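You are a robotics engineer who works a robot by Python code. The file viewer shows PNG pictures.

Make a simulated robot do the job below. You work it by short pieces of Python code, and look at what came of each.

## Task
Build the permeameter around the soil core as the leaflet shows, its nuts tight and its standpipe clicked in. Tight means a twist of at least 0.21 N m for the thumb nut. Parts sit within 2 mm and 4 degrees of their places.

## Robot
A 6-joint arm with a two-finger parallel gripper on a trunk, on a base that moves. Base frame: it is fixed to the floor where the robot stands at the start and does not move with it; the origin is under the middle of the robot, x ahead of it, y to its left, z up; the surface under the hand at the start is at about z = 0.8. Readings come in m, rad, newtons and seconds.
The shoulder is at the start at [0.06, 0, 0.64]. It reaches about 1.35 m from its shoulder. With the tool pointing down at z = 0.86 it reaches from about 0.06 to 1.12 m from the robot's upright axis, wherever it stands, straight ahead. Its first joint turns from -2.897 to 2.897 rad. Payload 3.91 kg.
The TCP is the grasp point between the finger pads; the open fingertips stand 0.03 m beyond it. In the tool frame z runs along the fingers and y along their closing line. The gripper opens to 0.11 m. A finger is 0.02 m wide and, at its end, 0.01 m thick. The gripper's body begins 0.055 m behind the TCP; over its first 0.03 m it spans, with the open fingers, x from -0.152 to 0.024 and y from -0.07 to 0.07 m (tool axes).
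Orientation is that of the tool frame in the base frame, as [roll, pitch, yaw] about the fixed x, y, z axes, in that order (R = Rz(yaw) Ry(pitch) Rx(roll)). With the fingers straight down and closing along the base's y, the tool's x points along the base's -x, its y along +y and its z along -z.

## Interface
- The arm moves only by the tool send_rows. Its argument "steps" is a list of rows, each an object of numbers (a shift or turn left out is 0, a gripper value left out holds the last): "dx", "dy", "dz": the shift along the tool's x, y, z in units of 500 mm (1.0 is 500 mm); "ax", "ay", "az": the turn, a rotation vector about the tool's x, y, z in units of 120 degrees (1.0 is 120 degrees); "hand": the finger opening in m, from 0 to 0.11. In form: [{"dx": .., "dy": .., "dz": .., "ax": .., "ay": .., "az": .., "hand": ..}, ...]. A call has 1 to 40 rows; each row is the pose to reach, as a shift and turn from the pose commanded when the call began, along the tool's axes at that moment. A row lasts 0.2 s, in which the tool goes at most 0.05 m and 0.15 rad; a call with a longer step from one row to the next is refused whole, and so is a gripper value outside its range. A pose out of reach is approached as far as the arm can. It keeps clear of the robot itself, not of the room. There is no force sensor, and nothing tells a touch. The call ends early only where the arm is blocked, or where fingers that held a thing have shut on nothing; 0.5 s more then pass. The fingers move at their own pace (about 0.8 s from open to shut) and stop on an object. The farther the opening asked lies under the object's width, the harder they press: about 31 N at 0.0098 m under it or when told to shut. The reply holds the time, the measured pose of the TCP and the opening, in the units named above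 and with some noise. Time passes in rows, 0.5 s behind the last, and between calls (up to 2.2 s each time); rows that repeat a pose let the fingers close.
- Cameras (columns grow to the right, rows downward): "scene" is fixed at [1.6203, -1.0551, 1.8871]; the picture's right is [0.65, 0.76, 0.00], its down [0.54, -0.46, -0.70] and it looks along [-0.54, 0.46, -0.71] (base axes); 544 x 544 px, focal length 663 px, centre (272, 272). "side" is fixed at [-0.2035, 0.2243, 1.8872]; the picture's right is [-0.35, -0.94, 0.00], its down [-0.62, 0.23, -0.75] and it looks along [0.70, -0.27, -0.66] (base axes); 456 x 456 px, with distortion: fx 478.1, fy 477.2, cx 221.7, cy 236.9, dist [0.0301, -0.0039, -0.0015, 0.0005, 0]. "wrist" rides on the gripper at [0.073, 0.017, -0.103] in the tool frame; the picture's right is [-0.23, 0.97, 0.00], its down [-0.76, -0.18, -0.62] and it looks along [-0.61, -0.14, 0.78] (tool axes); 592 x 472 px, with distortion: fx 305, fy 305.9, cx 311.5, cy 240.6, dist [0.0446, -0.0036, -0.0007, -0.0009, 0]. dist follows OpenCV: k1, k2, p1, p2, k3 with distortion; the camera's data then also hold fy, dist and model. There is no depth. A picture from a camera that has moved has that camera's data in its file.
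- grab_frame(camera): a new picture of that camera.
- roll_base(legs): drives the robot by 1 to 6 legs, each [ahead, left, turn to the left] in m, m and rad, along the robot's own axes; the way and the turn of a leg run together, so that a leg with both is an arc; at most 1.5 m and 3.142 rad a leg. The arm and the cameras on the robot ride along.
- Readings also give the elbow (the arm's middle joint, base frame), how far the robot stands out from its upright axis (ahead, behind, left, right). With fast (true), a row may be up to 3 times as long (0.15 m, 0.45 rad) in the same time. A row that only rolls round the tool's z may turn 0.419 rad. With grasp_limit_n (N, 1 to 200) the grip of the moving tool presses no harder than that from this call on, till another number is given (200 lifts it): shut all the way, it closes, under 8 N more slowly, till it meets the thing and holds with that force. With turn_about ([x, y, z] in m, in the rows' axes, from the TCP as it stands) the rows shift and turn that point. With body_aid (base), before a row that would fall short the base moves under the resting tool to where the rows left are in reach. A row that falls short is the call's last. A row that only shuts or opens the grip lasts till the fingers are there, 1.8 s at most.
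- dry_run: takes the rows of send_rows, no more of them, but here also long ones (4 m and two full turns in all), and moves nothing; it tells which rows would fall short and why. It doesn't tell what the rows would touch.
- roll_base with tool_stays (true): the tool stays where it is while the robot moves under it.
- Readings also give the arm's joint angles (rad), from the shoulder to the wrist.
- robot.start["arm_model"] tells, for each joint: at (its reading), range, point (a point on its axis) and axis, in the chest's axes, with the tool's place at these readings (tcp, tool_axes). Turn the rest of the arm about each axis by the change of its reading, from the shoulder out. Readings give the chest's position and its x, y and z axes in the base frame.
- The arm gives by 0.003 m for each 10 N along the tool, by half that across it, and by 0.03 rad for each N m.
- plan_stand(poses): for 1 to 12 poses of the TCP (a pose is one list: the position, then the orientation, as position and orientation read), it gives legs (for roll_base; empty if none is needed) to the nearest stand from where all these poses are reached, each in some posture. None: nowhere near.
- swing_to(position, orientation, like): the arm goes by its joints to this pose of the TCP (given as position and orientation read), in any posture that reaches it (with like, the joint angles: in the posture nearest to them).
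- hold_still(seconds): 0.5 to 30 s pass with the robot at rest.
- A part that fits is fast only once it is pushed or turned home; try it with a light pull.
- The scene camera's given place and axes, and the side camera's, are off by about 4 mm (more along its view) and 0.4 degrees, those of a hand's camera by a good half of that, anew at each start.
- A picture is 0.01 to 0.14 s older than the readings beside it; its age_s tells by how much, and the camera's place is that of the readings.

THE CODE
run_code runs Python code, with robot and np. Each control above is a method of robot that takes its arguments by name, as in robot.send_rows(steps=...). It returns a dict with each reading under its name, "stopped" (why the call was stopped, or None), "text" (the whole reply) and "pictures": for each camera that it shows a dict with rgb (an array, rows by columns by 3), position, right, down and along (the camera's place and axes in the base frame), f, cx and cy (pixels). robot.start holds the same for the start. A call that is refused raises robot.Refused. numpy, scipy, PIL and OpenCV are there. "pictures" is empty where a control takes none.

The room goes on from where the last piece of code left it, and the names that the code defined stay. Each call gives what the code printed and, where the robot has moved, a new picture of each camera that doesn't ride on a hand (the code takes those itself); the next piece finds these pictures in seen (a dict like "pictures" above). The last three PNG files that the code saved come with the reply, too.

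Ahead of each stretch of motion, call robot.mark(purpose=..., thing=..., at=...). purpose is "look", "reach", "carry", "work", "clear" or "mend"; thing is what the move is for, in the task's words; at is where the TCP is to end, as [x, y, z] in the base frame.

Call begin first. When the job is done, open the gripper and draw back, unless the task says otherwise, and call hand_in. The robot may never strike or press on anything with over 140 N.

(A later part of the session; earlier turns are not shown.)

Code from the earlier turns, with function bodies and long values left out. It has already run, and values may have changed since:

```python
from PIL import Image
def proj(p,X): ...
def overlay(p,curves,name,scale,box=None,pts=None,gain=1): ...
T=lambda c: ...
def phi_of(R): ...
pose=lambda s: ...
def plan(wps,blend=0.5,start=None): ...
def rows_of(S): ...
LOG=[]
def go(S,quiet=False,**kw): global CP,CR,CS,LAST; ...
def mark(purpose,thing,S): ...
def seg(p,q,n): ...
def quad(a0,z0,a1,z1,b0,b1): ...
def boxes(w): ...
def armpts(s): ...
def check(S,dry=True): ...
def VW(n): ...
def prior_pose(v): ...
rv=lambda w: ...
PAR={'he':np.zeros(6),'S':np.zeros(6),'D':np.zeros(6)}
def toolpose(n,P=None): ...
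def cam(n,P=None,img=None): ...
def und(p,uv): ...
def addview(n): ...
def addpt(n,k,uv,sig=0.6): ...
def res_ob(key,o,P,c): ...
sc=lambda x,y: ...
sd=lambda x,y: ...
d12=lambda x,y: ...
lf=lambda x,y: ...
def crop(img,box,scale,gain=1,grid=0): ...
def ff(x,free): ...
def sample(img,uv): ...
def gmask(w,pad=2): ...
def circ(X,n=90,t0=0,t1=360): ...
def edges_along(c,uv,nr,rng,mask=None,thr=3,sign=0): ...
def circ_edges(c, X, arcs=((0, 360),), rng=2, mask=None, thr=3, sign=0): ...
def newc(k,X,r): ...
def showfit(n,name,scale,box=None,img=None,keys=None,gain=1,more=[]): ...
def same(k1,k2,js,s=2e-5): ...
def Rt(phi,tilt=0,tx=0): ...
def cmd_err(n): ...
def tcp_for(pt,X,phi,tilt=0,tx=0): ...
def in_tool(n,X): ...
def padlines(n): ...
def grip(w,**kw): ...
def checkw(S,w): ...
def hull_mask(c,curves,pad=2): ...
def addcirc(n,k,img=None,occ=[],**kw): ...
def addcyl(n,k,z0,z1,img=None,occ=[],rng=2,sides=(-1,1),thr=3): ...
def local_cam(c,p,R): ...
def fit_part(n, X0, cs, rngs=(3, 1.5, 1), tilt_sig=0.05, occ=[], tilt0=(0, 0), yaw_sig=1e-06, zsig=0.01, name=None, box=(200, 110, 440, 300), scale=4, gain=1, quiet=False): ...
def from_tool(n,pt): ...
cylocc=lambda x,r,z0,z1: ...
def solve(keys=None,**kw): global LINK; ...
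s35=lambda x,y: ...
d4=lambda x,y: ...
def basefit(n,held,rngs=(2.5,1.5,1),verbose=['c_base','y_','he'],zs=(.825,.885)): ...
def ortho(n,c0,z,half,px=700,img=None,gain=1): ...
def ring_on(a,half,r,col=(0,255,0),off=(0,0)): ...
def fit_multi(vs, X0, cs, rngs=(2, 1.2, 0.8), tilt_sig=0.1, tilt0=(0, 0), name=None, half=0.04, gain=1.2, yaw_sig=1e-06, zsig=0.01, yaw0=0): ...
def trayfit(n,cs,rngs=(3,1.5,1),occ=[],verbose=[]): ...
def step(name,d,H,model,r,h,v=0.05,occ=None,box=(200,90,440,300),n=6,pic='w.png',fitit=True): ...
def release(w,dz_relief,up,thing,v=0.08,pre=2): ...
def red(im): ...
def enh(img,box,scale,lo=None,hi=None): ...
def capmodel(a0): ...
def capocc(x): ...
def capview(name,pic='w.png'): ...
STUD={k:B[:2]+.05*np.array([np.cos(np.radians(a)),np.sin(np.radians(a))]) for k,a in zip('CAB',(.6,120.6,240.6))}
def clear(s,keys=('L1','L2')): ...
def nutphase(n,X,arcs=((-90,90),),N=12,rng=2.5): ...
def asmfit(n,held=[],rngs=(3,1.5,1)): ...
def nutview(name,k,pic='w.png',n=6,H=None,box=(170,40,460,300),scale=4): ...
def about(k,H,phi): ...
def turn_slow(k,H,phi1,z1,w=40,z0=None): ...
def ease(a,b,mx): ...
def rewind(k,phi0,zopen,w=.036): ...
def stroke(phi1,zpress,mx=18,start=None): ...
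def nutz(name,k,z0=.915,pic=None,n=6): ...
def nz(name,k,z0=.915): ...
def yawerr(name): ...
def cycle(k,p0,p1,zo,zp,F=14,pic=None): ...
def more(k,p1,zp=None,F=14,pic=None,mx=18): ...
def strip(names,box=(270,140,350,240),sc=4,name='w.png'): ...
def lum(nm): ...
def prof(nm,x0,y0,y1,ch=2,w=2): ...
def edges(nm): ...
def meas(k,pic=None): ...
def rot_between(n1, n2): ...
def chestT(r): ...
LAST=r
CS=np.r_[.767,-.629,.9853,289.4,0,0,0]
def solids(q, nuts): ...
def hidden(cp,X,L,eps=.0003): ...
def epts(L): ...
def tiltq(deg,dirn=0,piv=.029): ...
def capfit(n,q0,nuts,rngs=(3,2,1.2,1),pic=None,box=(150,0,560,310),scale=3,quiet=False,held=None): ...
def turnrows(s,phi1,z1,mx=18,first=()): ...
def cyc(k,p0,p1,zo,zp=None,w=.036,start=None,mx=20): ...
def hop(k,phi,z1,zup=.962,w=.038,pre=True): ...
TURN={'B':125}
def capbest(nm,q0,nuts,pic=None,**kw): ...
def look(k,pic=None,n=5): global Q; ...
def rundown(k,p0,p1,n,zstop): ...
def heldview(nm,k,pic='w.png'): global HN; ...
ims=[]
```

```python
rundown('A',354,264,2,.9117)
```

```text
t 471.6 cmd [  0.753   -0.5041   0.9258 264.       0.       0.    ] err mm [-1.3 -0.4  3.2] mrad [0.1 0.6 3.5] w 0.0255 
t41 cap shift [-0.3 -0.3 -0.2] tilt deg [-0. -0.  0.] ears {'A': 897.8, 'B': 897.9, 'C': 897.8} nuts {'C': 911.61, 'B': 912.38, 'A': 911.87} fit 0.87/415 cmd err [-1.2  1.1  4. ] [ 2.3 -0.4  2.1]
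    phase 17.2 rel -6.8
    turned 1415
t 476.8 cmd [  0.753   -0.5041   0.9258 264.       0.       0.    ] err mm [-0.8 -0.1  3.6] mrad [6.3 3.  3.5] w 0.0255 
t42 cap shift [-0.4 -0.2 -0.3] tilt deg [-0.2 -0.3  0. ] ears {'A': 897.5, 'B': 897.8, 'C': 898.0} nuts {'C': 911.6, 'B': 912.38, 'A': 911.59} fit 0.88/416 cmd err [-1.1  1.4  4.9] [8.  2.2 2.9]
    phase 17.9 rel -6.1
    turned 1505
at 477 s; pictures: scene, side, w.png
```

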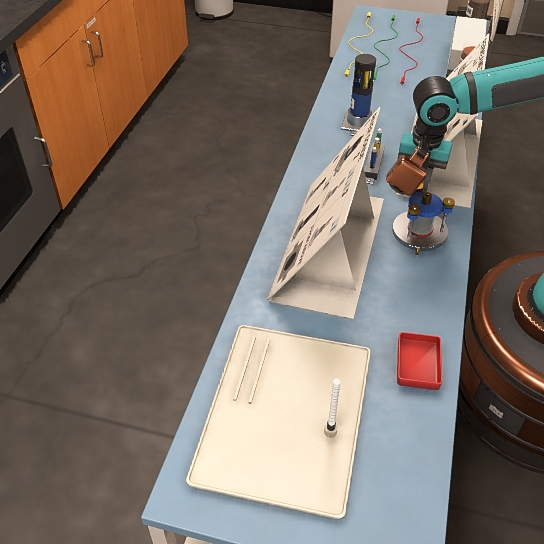

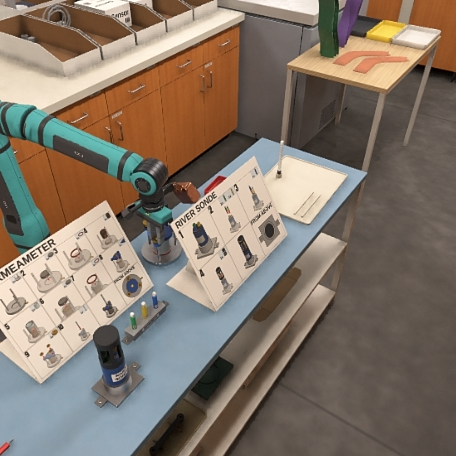

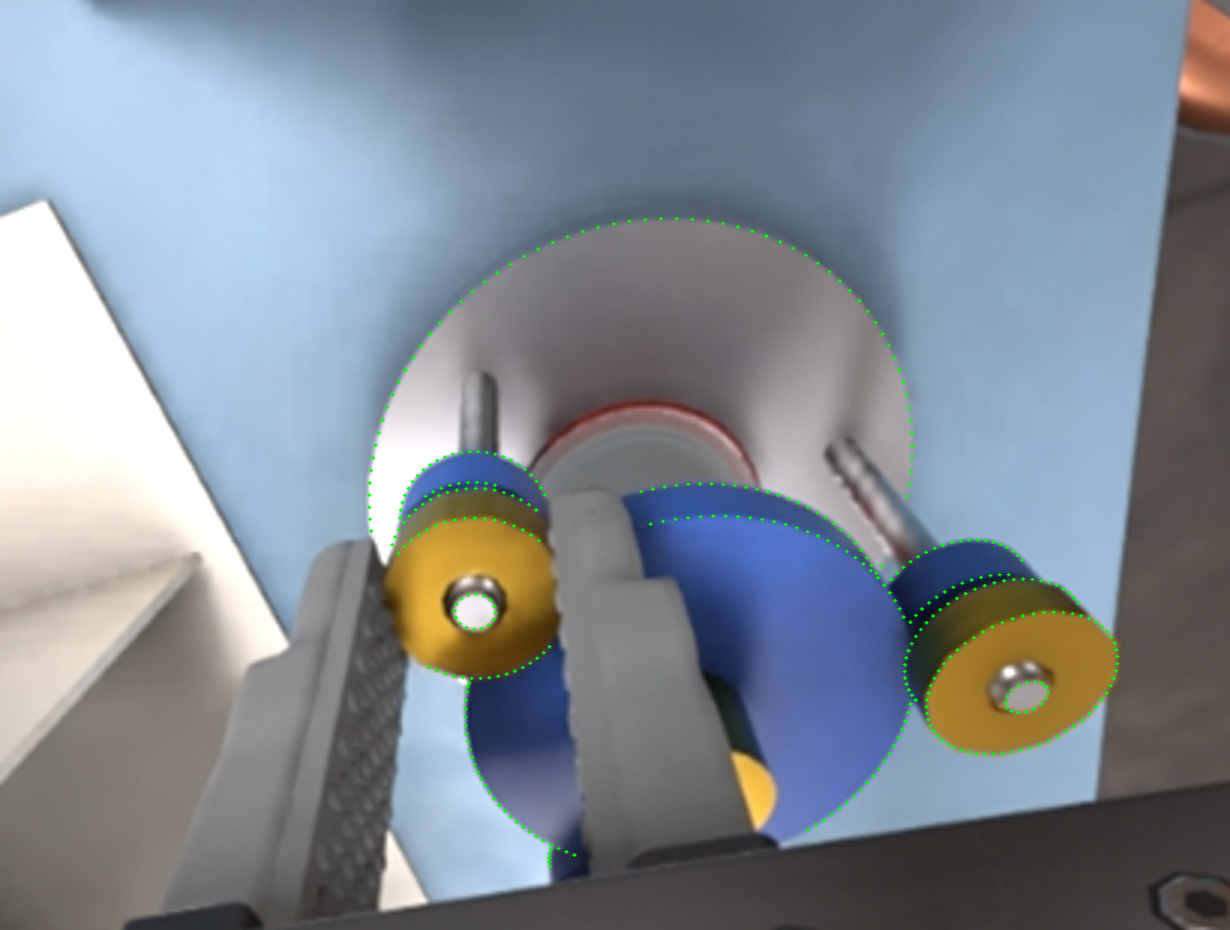

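```python
S=cyc('A',354,274,.9262);mark('work','thumb nut',S);go(S);TURN['A']+=80;look('A','w.png')
```

```text
t 481.6 cmd [  0.753   -0.5041   0.9262 274.       0.       0.    ] err mm [-0.7 -0.2  2.7] mrad [ 3.   0.8 -1. ] w 0.0263 [-0.12, -0.183, 0.0, 2.012, -0.002, 1.309, -1.393]
t43 cap shift [-0.4 -0.3 -0.3] tilt deg [-0.2 -0.2 -0. ] ears {'A': 897.5, 'B': 897.8, 'C': 897.9} nuts {'C': 911.8, 'B': 912.38, 'A': 911.95} fit 0.86/404 cmd err [-1.2  1.   3.8] [ 2.9  1.8 -1.1]
    phase 19.2 rel -14.8
at 482 s; pictures: scene, side, w.png
```

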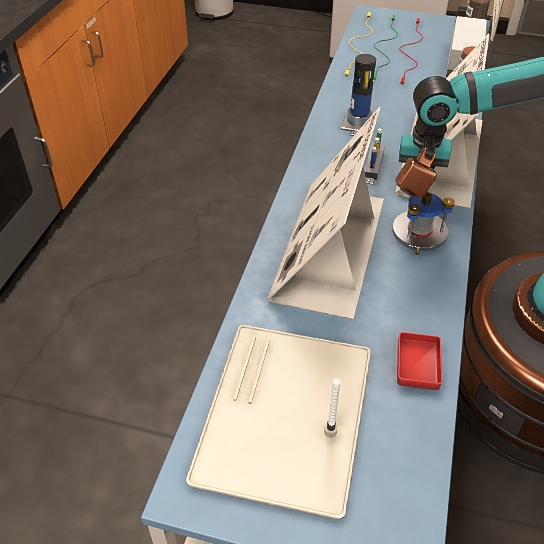

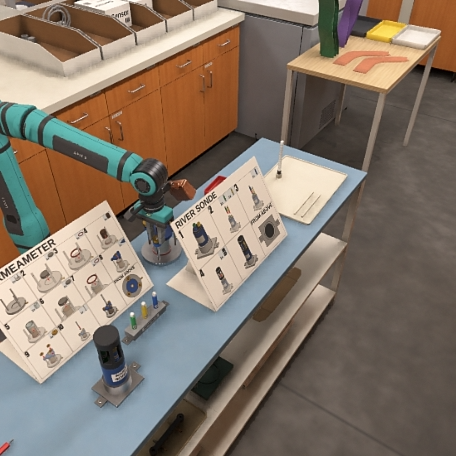

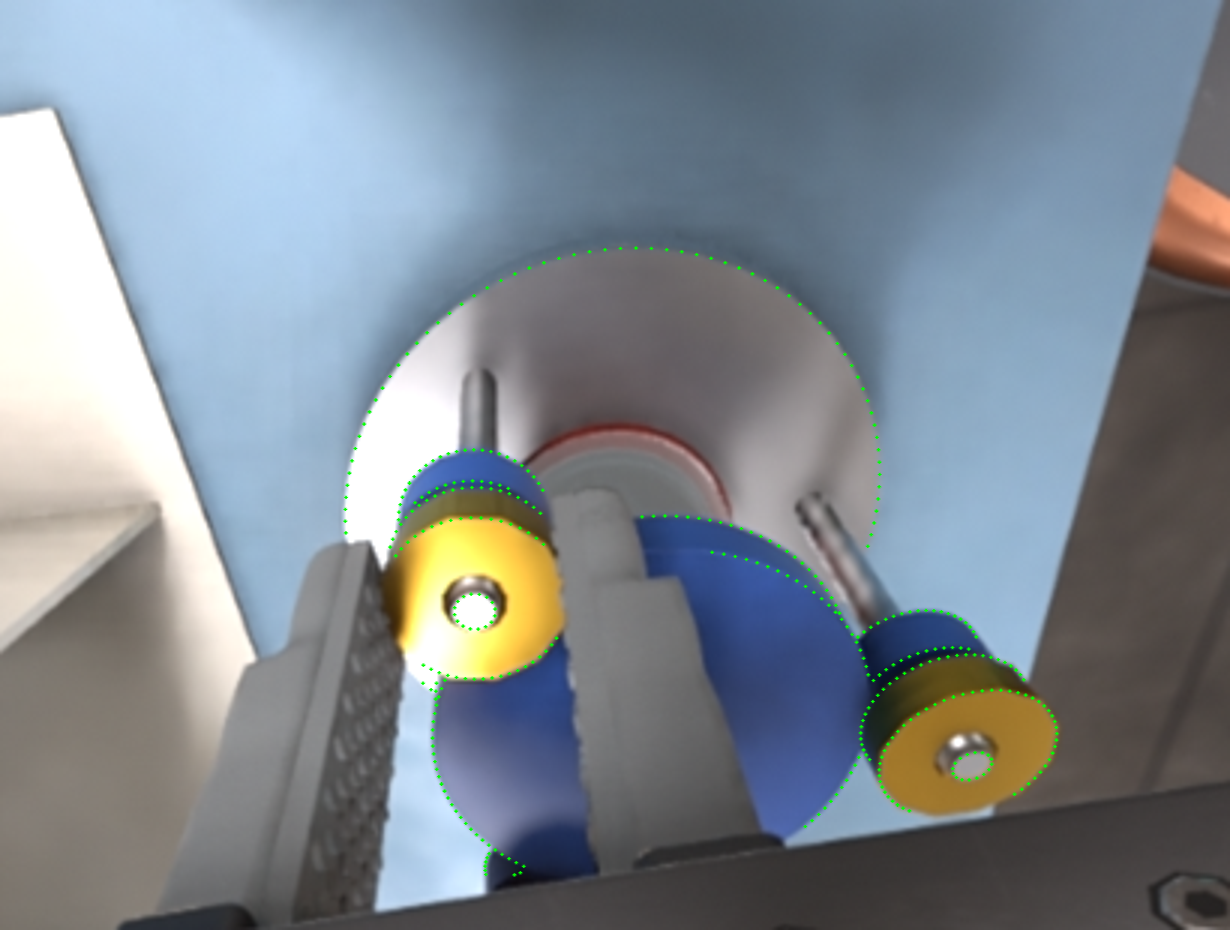

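```python
S=cyc('A',325.5,305.5,.9262,mx=6);mark('work','thumb nut',S);go(S,grasp_limit_n=200);look('A','w.png')
```

```text
t 485.3 cmd [  0.753   -0.5041   0.9262 305.5      0.       0.    ] err mm [-1.9  0.1  2.5] mrad [ 6.2  0.  18.2] w 0.0255 [-0.122, -0.182, 0.0, 2.011, -0.007, 1.311, -1.957]
t44 cap shift [-0.1 -0.1 -0.1] tilt deg [-0.5 -0.5  0.2] ears {'A': 897.3, 'B': 898.1, 'C': 898.3} nuts {'C': 912.0, 'B': 912.38, 'A': 911.69} fit 0.93/208 cmd err [-1.6  1.4  3.2] [ 7.7  0.  17.7]
    phase 5.5 rel 0.0
at 485 s; pictures: scene, side, w.png
```

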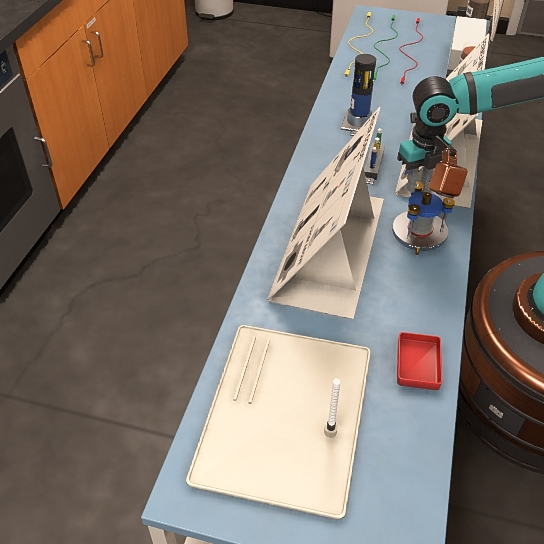

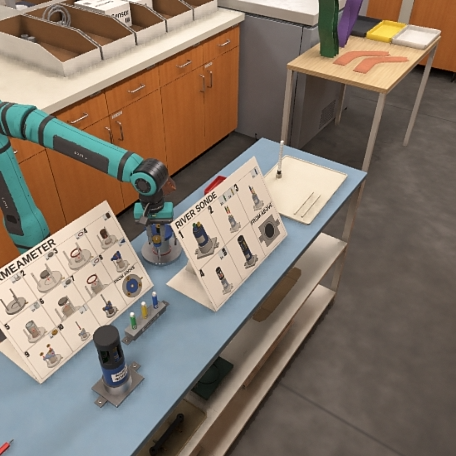

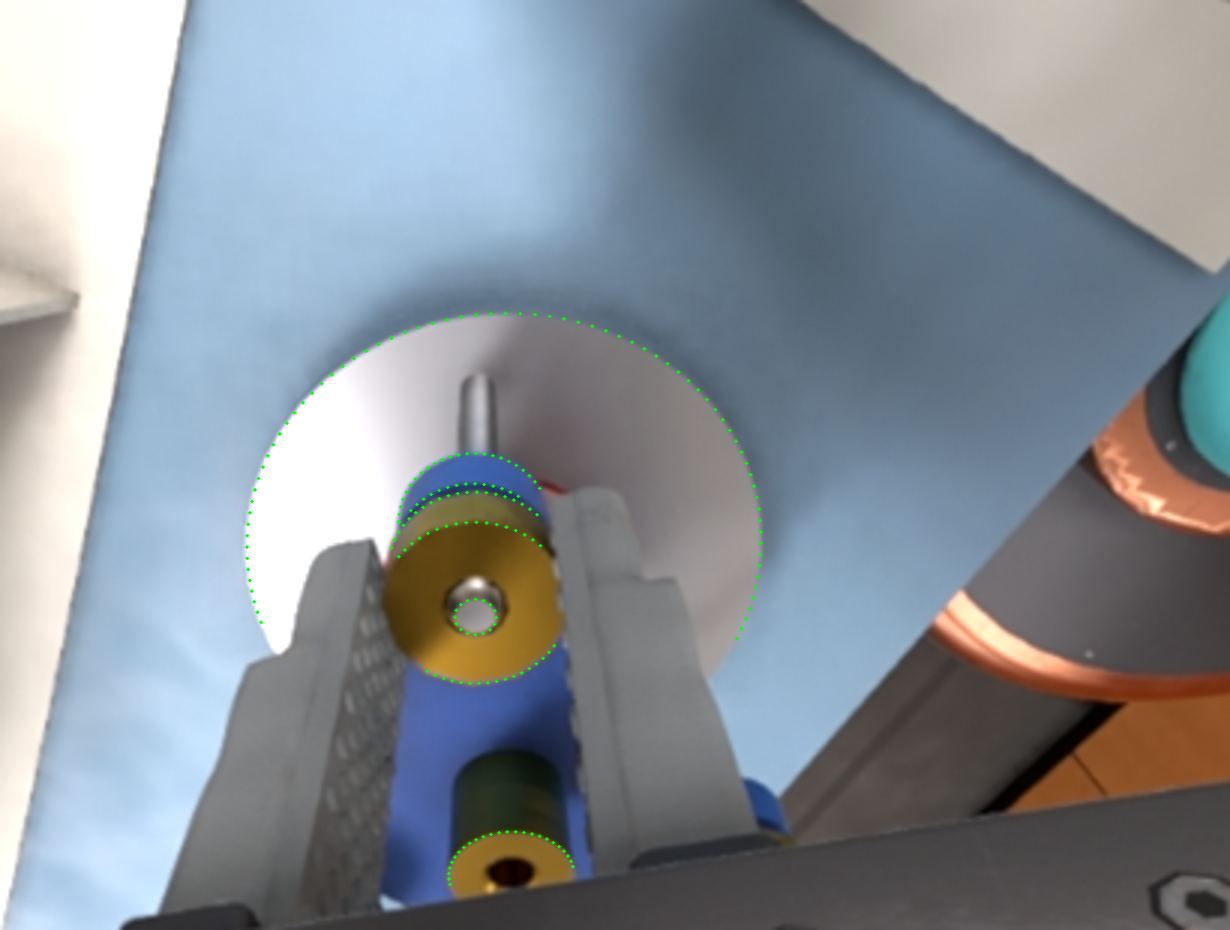

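```python
S=np.array([CS.copy()]);S[0,5]=.038;mark('clear','thumb nut',S);go(S);look('A')
c=STUD['B']-np.array([-.0012,.0006])
S=plan([dict(z=.955,v=.08),dict(a=c[0],b=c[1],phi=330,v=.13),dict(z=.9262,v=.05)],blend=.4);check(S);mark('reach','thumb nut',S);go(S);look('B','w.png')
```

```text
t 485.8 cmd [  0.753   -0.5041   0.9262 305.5      0.       0.038 ] err mm [-1.6  0.2  2.4] mrad [6.6 7.9 0.2] w 0.0378 [-0.122, -0.185, 0.0, 2.014, -0.007, 1.306, -1.939]
t45 cap shift [-0.1 -0.3 -0.4] tilt deg [-0.5 -0.2  0.1] ears {'A': 897.2, 'B': 897.9, 'C': 897.8} nuts {'C': 912.0, 'B': 912.51, 'A': 911.34} fit 0.91/249 cmd err [-1.2  1.3  3. ] [7.1 7.4 0.7]
    phase 5.7 rel 0.2
10 rows {'L2': (0.041, 'cam', 8), 'L1': (0.031, 'body', 0), 'pipe': (0.479, 'cop', 9)} maxL 0.723 j6 [-126. -111.] every row is in reach
t 488.4 cmd [  0.7538  -0.5903   0.9262 330.       0.       0.038 ] err mm [-1.5 -0.   1.8] mrad [ 5.1  1.7 -3.2] w 0.0378 [-0.288, -0.134, 0.0, 1.97, -0.007, 1.304, -2.197]
t46 cap shift [-0.4  0.  -0. ] tilt deg [-0.1  0.1  0. ] ears {'A': 897.9, 'B': 898.1, 'C': 897.8} nuts {'C': 911.96, 'B': 912.19, 'A': 911.61} fit 0.83/543 cmd err [-2.3  0.7  2.8] [ 6.   2.9 -5.1]
    phase 16.2 rel -13.8
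at 488 s; pictures: scene, side, w.png
```

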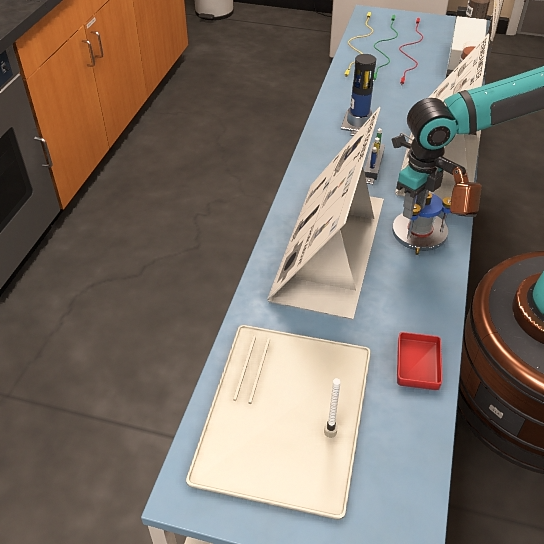

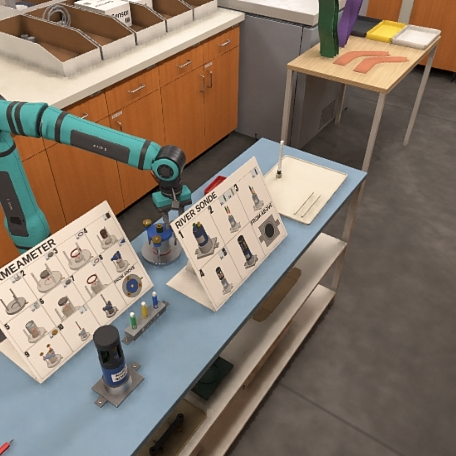

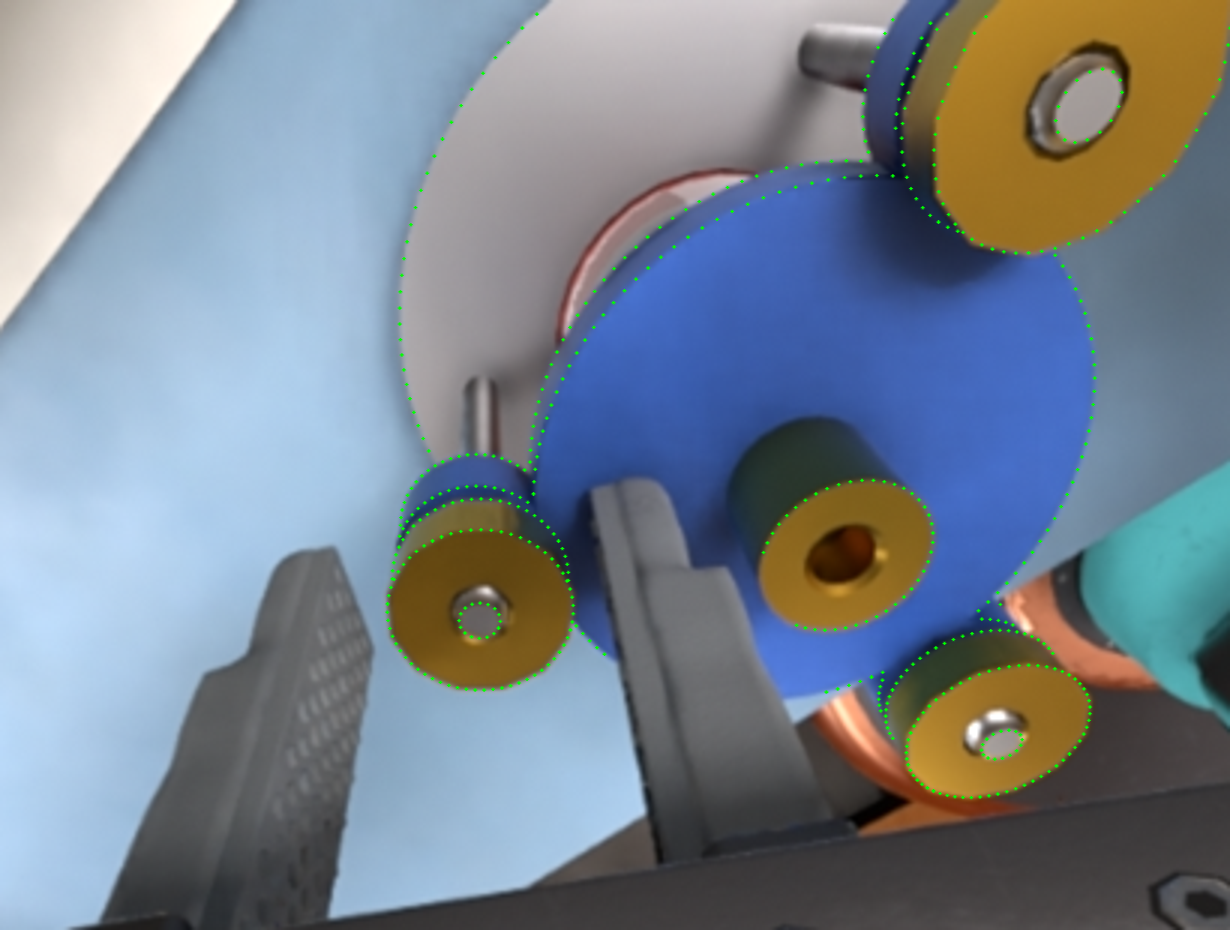

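```python
def twist(p0,p1):
    s=CS.copy();S=[]
    if abs(p0-s[3])>.5: s[3]=p0;S+=[s.copy(),s.copy()]
    s[5]=0;S.append(s.copy())
    return np.r_[np.array(S),turnrows(s,p1,0,mx=6)]
S=twist(323.2,298.2);mark('work','thumb nut',S);go(S,grasp_limit_n=200);look('B','w.png')
```

```text
t 491.3 cmd [  0.7538  -0.5903   0.9262 298.2      0.       0.    ] err mm [-1.6  0.8  1.9] mrad [ 4.3 -1.7  3.6] w 0.0268 [-0.286, -0.136, 0.0, 1.97, -0.003, 1.307, -1.651]
t47 cap shift [-0.5 -0.   0.1] tilt deg [-0.1 -0.   0. ] ears {'A': 898.0, 'B': 898.1, 'C': 898.1} nuts {'C': 912.09, 'B': 912.24, 'A': 911.34} fit 0.84/389 cmd err [-1.5  1.4  2.7] [ 4.4 -1.4  2.2]
    phase 22.2 rel -6.0
at 491 s; pictures: scene, side, w.png
```

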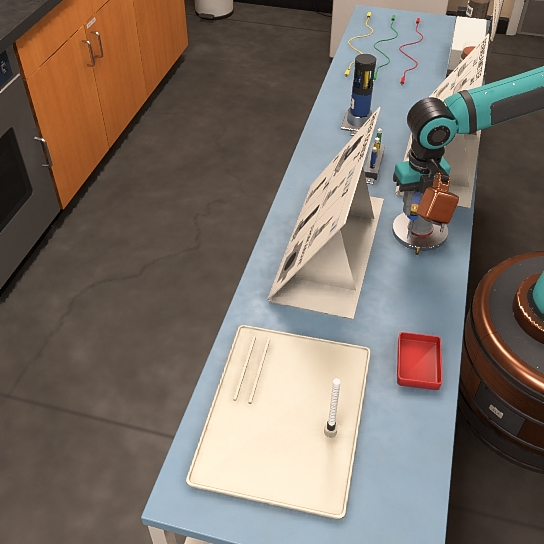

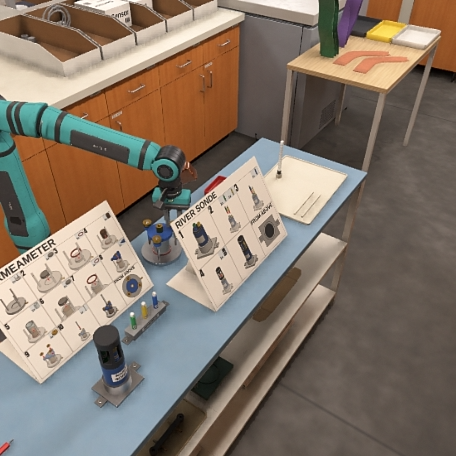

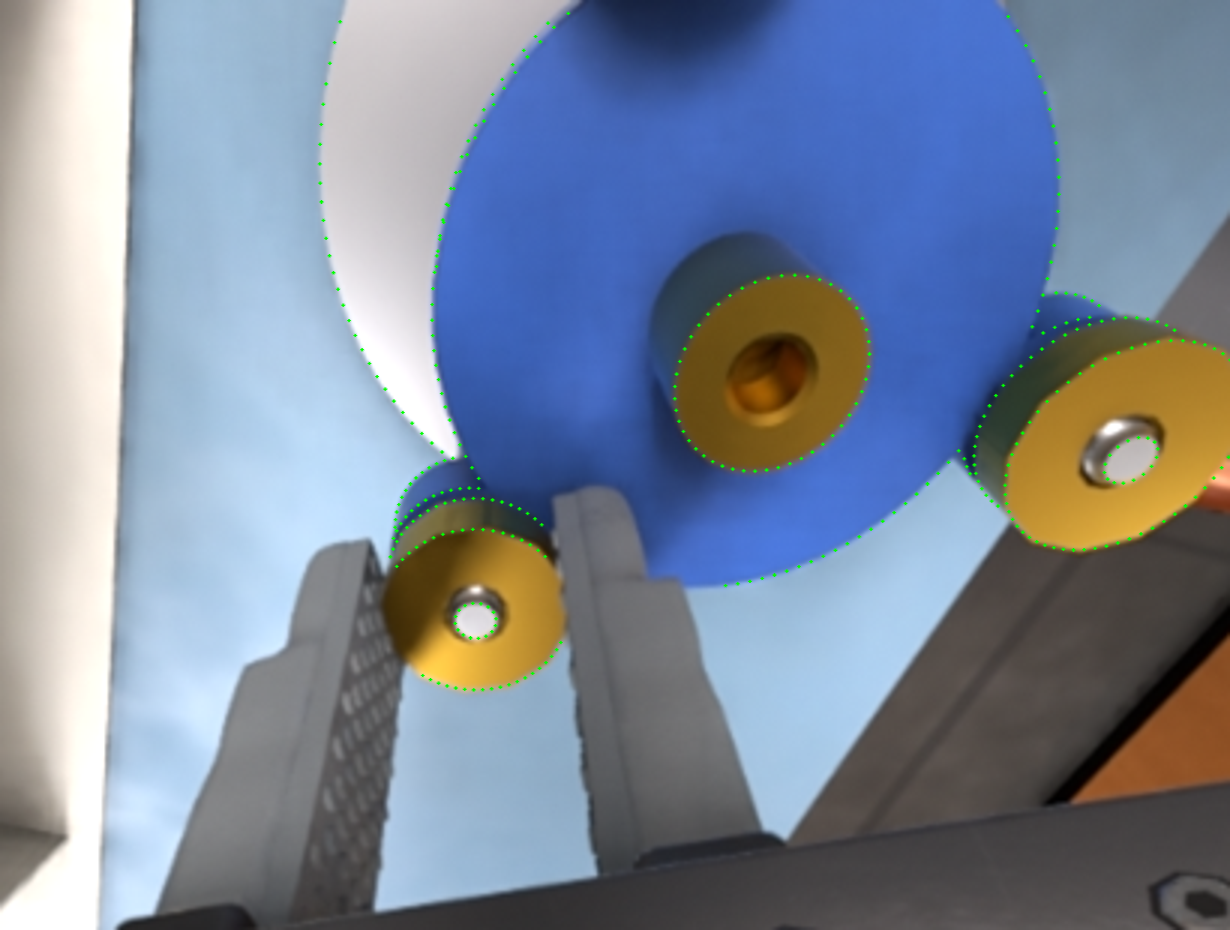

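```python
go(turnrows(CS,278.2,0,mx=6));look('B','w.png')
```

```text
t 492.7 cmd [  0.7538  -0.5903   0.9262 278.2      0.       0.    ] err mm [-1.4  0.8  1.8] mrad [ 6.2 -0.7  2.7] w 0.0268 [-0.286, -0.136, 0.0, 1.97, -0.005, 1.307, -1.302]
t48 cap shift [-0.4 -0.1 -0. ] tilt deg [ 0. -0. -0.] ears {'A': 898.0, 'B': 897.9, 'C': 898.0} nuts {'C': 911.89, 'B': 912.57, 'A': 911.34} fit 0.82/347 cmd err [-1.2  1.4  2.6] [ 6.5 -0.7  2.8]
    phase 2.8 rel -5.4
at 493 s; pictures: scene, side, w.png
```

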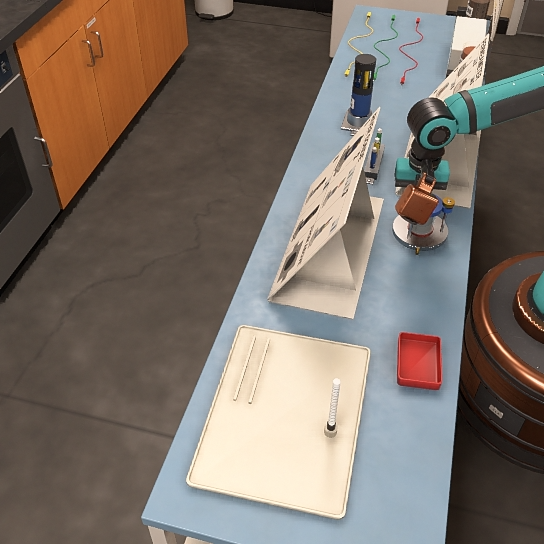

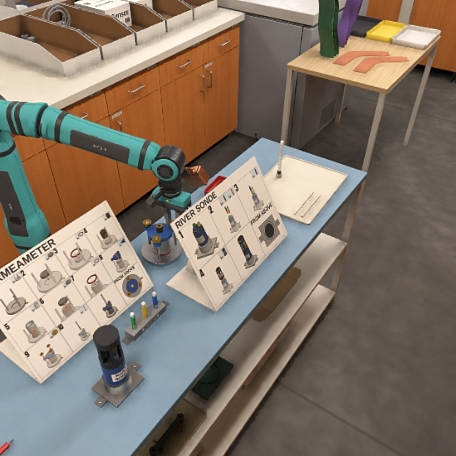

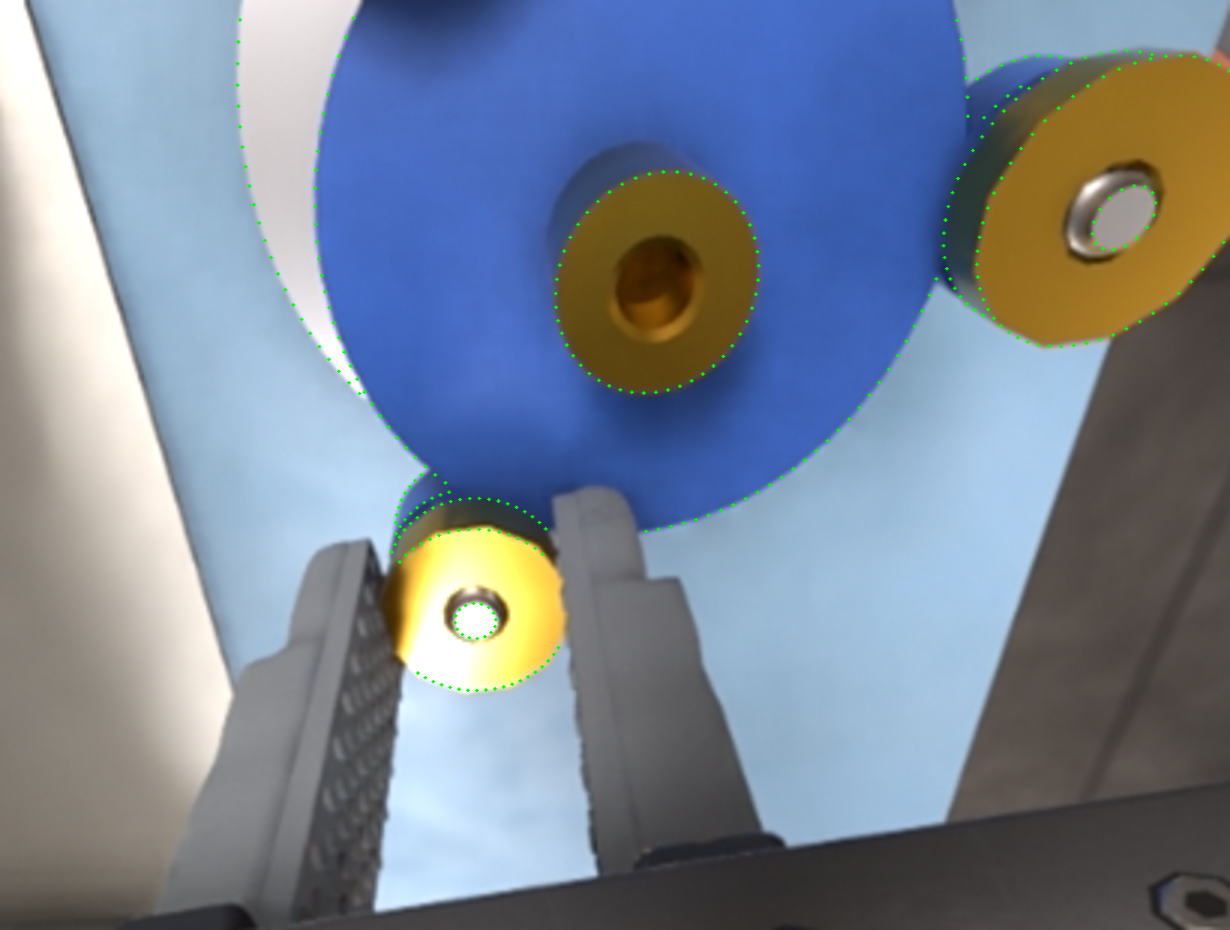

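```python
go(turnrows(CS,246,0,mx=8));look('B','w.png')
```

```text
t 494.4 cmd [  0.7538  -0.5903   0.9262 246.       0.       0.    ] err mm [-1.3  0.7  1.7] mrad [ 6.9  0.8 -0.3] w 0.0261 [-0.288, -0.138, 0.0, 1.972, -0.007, 1.304, -0.735]
t49 cap shift [-0.3  0.2  0.2] tilt deg [ 0.  -0.1 -0. ] ears {'A': 898.1, 'B': 898.1, 'C': 898.3} nuts {'C': 912.17, 'B': 912.01, 'A': 911.78} fit 0.85/276 cmd err [-0.6  1.3  2.5] [ 6.6  1.8 -2.2]
    phase 0.4 rel -5.6
at 494 s; pictures: scene, side, w.png
```

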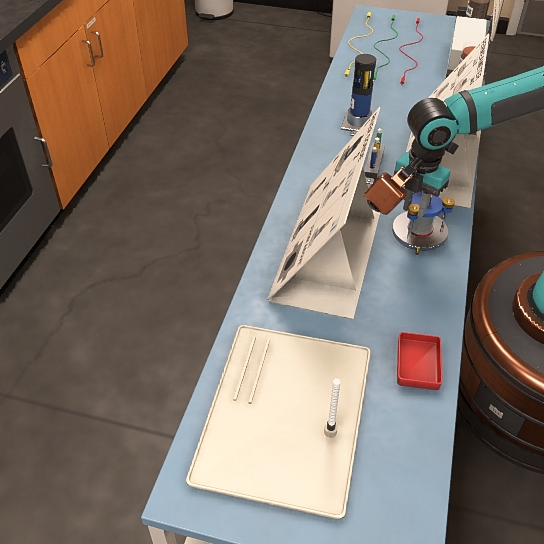

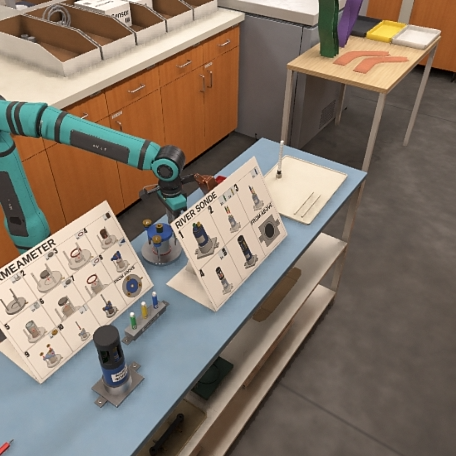

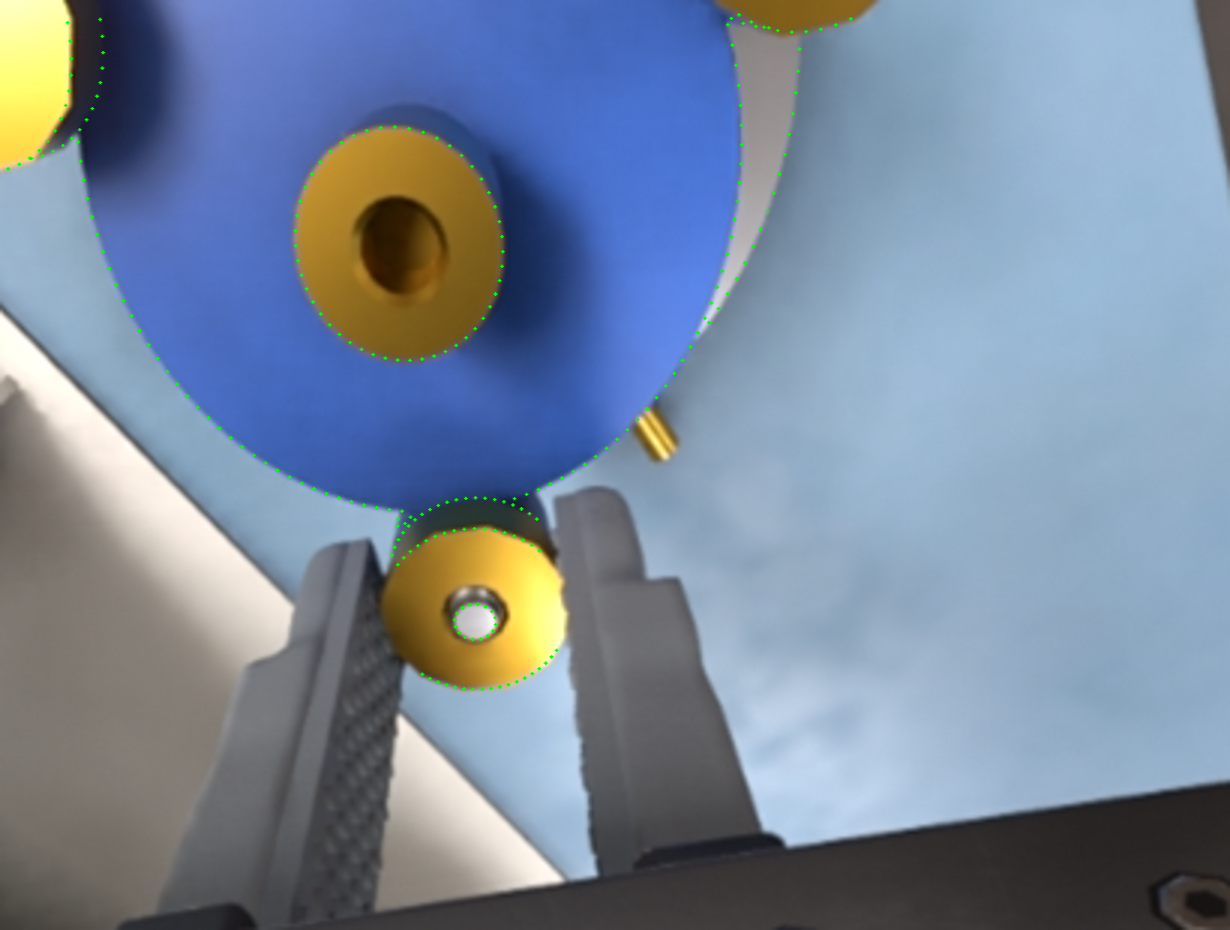

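```python
OFF=np.array([-.0012,.0006]);S=cyc('B',323.1,300.1,.9262,mx=6);mark('work','thumb nut',S);go(S,grasp_limit_n=200);look('B','w.png')
```

```text
t 498.1 cmd [  0.7538  -0.5903   0.9262 300.1      0.       0.    ] err mm [-0.5  0.7  2.4] mrad [4.6 2.  4.4] w 0.025 [-0.288, -0.136, 0.0, 1.97, -0.007, 1.306, -1.682]
t50 cap shift [-0.4 -0.  -0. ] tilt deg [-0.1 -0.  -0. ] ears {'A': 897.8, 'B': 898.0, 'C': 898.0} nuts {'C': 912.1, 'B': 912.0, 'A': 911.34} fit 0.82/386 cmd err [-1.2  0.9  3. ] [5.3 1.7 3. ]
    phase 7.6 rel 7.5
at 498 s; pictures: scene, side, w.png
```

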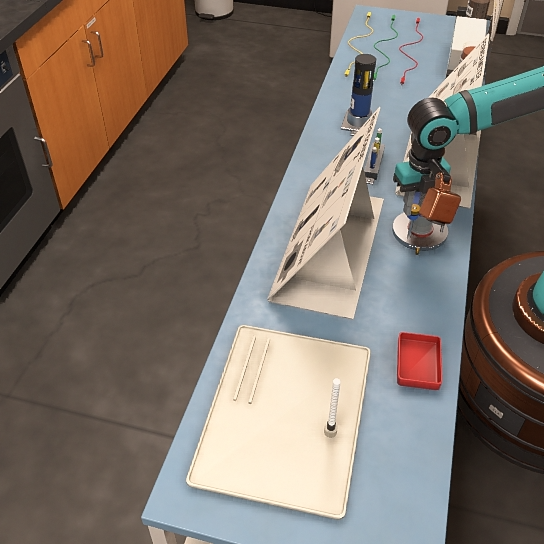

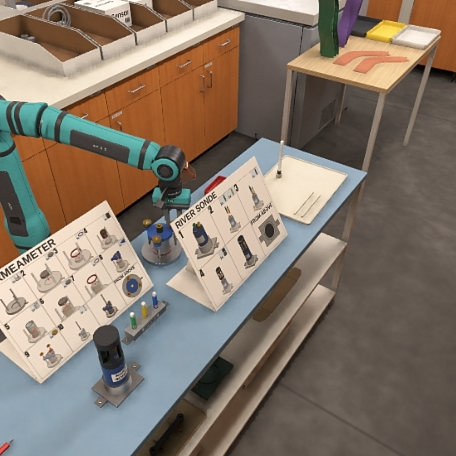

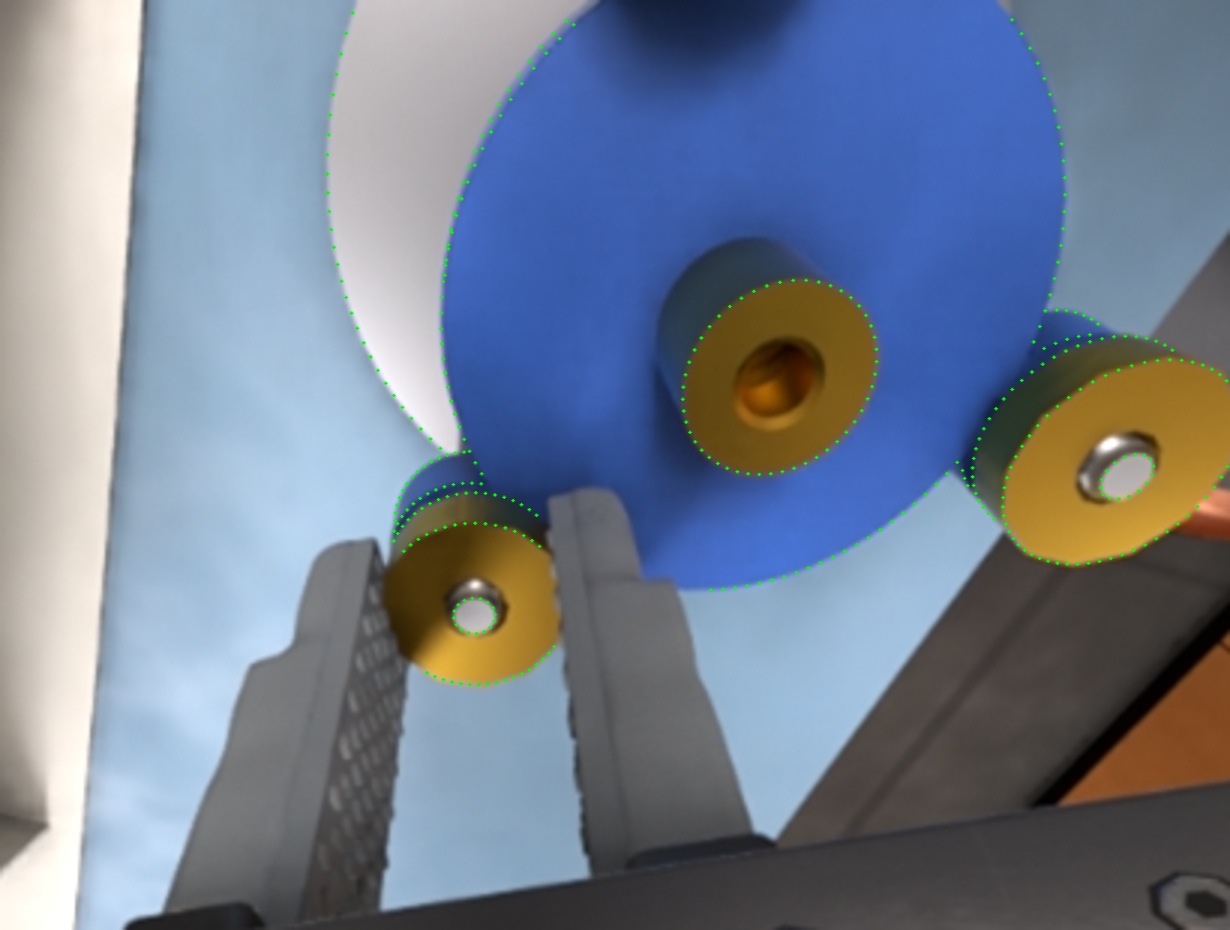

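```python
def tighten(k,pmin,step=18):
    while CS[3]-step>=pmin-.5:
        go(turnrows(CS,CS[3]-step,0,mx=6));nm=look(k,'w.png')
        if (LOG[-1]['er'][2]+cmd_err(nm)[1][2])/2>11.5 or LAST['width']>.0257:break
tighten('B',246)
```

```text
t 499.4 cmd [  0.7538  -0.5903   0.9262 282.1      0.       0.    ] err mm [-0.6  0.7  2.4] mrad [ 6.2 -0.3  5.6] w 0.025 [-0.288, -0.136, 0.0, 1.97, -0.005, 1.307, -1.368]
t51 cap shift [-0.4 -0.1 -0.1] tilt deg [-0.1  0.  -0. ] ears {'A': 897.9, 'B': 898.0, 'C': 897.9} nuts {'C': 911.9, 'B': 912.38, 'A': 911.34} fit 0.83/347 cmd err [-1.   0.8  3. ] [6.2 0.3 3.7]
    phase 19.4 rel 7.3
t 500.6 cmd [  0.7538  -0.5903   0.9262 264.1      0.       0.    ] err mm [-0.7  0.8  2.3] mrad [6.1 1.  2.8] w 0.025 [-0.286, -0.136, 0.0, 1.97, -0.005, 1.307, -1.054]
t52 cap shift [-0.4 -0.   0. ] tilt deg [-0.  -0.1  0.1] ears {'A': 898.0, 'B': 898.0, 'C': 898.1} nuts {'C': 911.63, 'B': 911.97, 'A': 911.34} fit 0.88/258 cmd err [-0.9  0.8  2.9] [ 5.2 -0.2  1.7]
    phase 1.5 rel 7.4
t 501.9 cmd [  0.7538  -0.5903   0.9262 246.1      0.       0.    ] err mm [-0.8  0.8  2.3] mrad [ 1.6 -1.4  0.9] w 0.025 [-0.286, -0.136, 0.0, 1.97, -0.002, 1.306, -0.74]
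t53 cap shift [-0.4  0.2  0.2] tilt deg [-0.1 -0.1  0.1] ears {'A': 898.1, 'B': 898.2, 'C': 898.3} nuts {'C': 911.29, 'B': 911.83, 'A': 912.03} fit 0.82/267 cmd err [-0.9  0.9  2.9] [ 2.6 -0.8  0. ]
    phase 13.8 rel 7.7
at 502 s; pictures: scene, side, w.png
```

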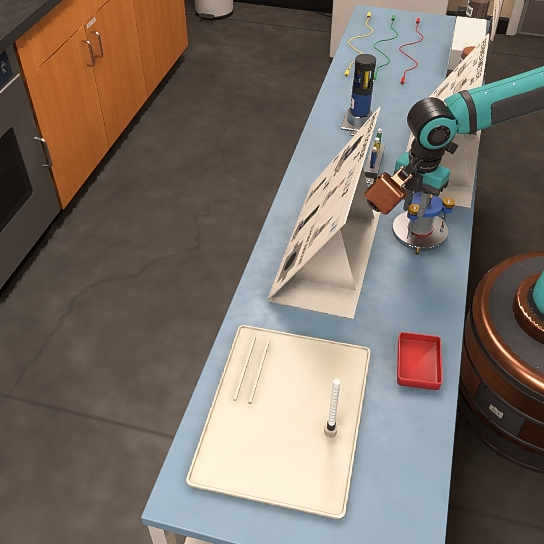

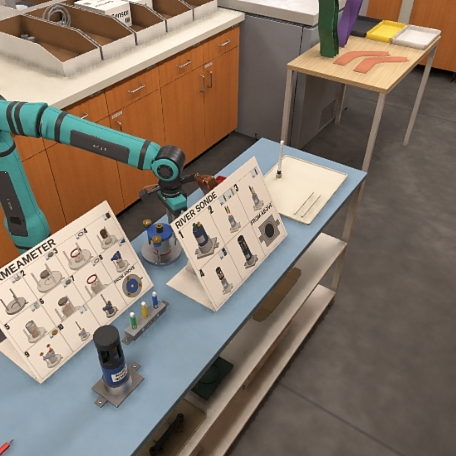

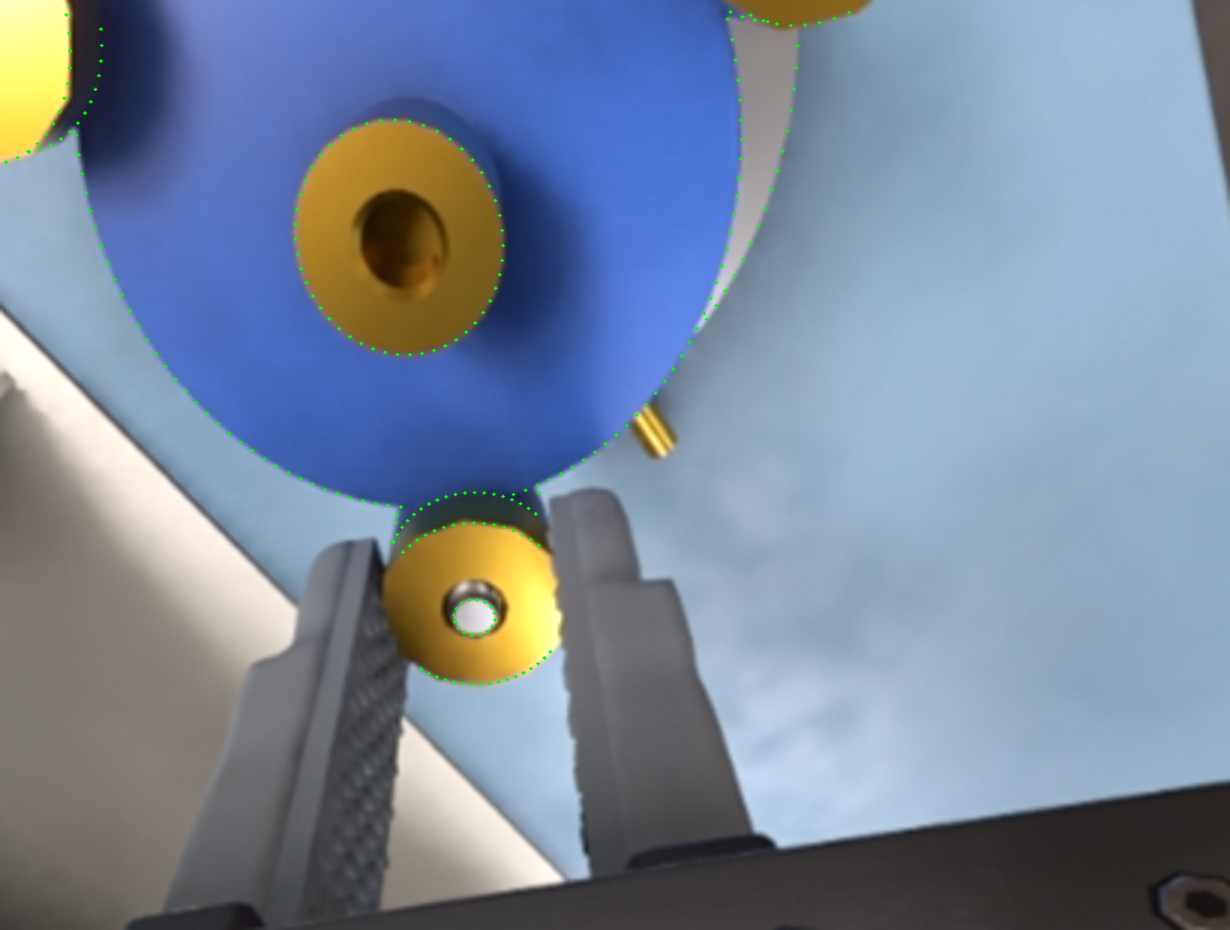

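```python
S=cyc('B',336.1,300.1,.9262,mx=8);mark('work','thumb nut',S);go(S,grasp_limit_n=200);nm=look('B','w.png')
if LOG[-1]['er'][2]<11.5 and LAST['width']<.0257: tighten('B',246)
```

```text
t 506.1 cmd [  0.7538  -0.5903   0.9262 300.1      0.       0.    ] err mm [-1.3  0.4  2.5] mrad [ 0.8 -1.4  8.4] w 0.025 [-0.284, -0.136, 0.0, 1.969, 0.0, 1.309, -1.693]
t54 cap shift [-0.4 -0.1 -0. ] tilt deg [-0.   0.  -0.1] ears {'A': 898.0, 'B': 898.0, 'C': 898.0} nuts {'C': 912.08, 'B': 911.6, 'A': 911.34} fit 0.85/390 cmd err [-1.6  1.6  4. ] [ 1.3 -0.9  8.9]
    phase 7.5 rel 7.4
t 507.3 cmd [  0.7538  -0.5903   0.9262 282.1      0.       0.    ] err mm [-1.2  0.4  2.4] mrad [ 1.3 -1.3 10.6] w 0.025 [-0.284, -0.136, 0.0, 1.969, 0.0, 1.309, -1.381]
t55 cap shift [-0.4 -0.2 -0.1] tilt deg [ 0.1 -0.  -0.1] ears {'A': 898.0, 'B': 897.8, 'C': 897.9} nuts {'C': 911.84, 'B': 912.01, 'A': 911.34} fit 0.83/350 cmd err [-1.2  1.5  4. ] [ 2.3 -1.5 10.8]
    phase 20.4 rel 8.3
t 508.6 cmd [  0.7538  -0.5903   0.9262 264.1      0.       0.    ] err mm [-1.   0.1  2.4] mrad [ 2.9 -0.9 12.8] w 0.025 [-0.286, -0.136, 0.0, 1.969, -0.002, 1.307, -1.066]
t56 cap shift [-0.4 -0.1  0.1] tilt deg [ 0.1 -0.1  0. ] ears {'A': 898.1, 'B': 897.9, 'C': 898.2} nuts {'C': 911.58, 'B': 911.68, 'A': 911.34} fit 0.87/261 cmd err [-1.   1.3  4. ] [ 2.3 -0.4 12.4]
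    phase 3.3 rel 9.2
at 509 s; pictures: scene, side, w.png
```

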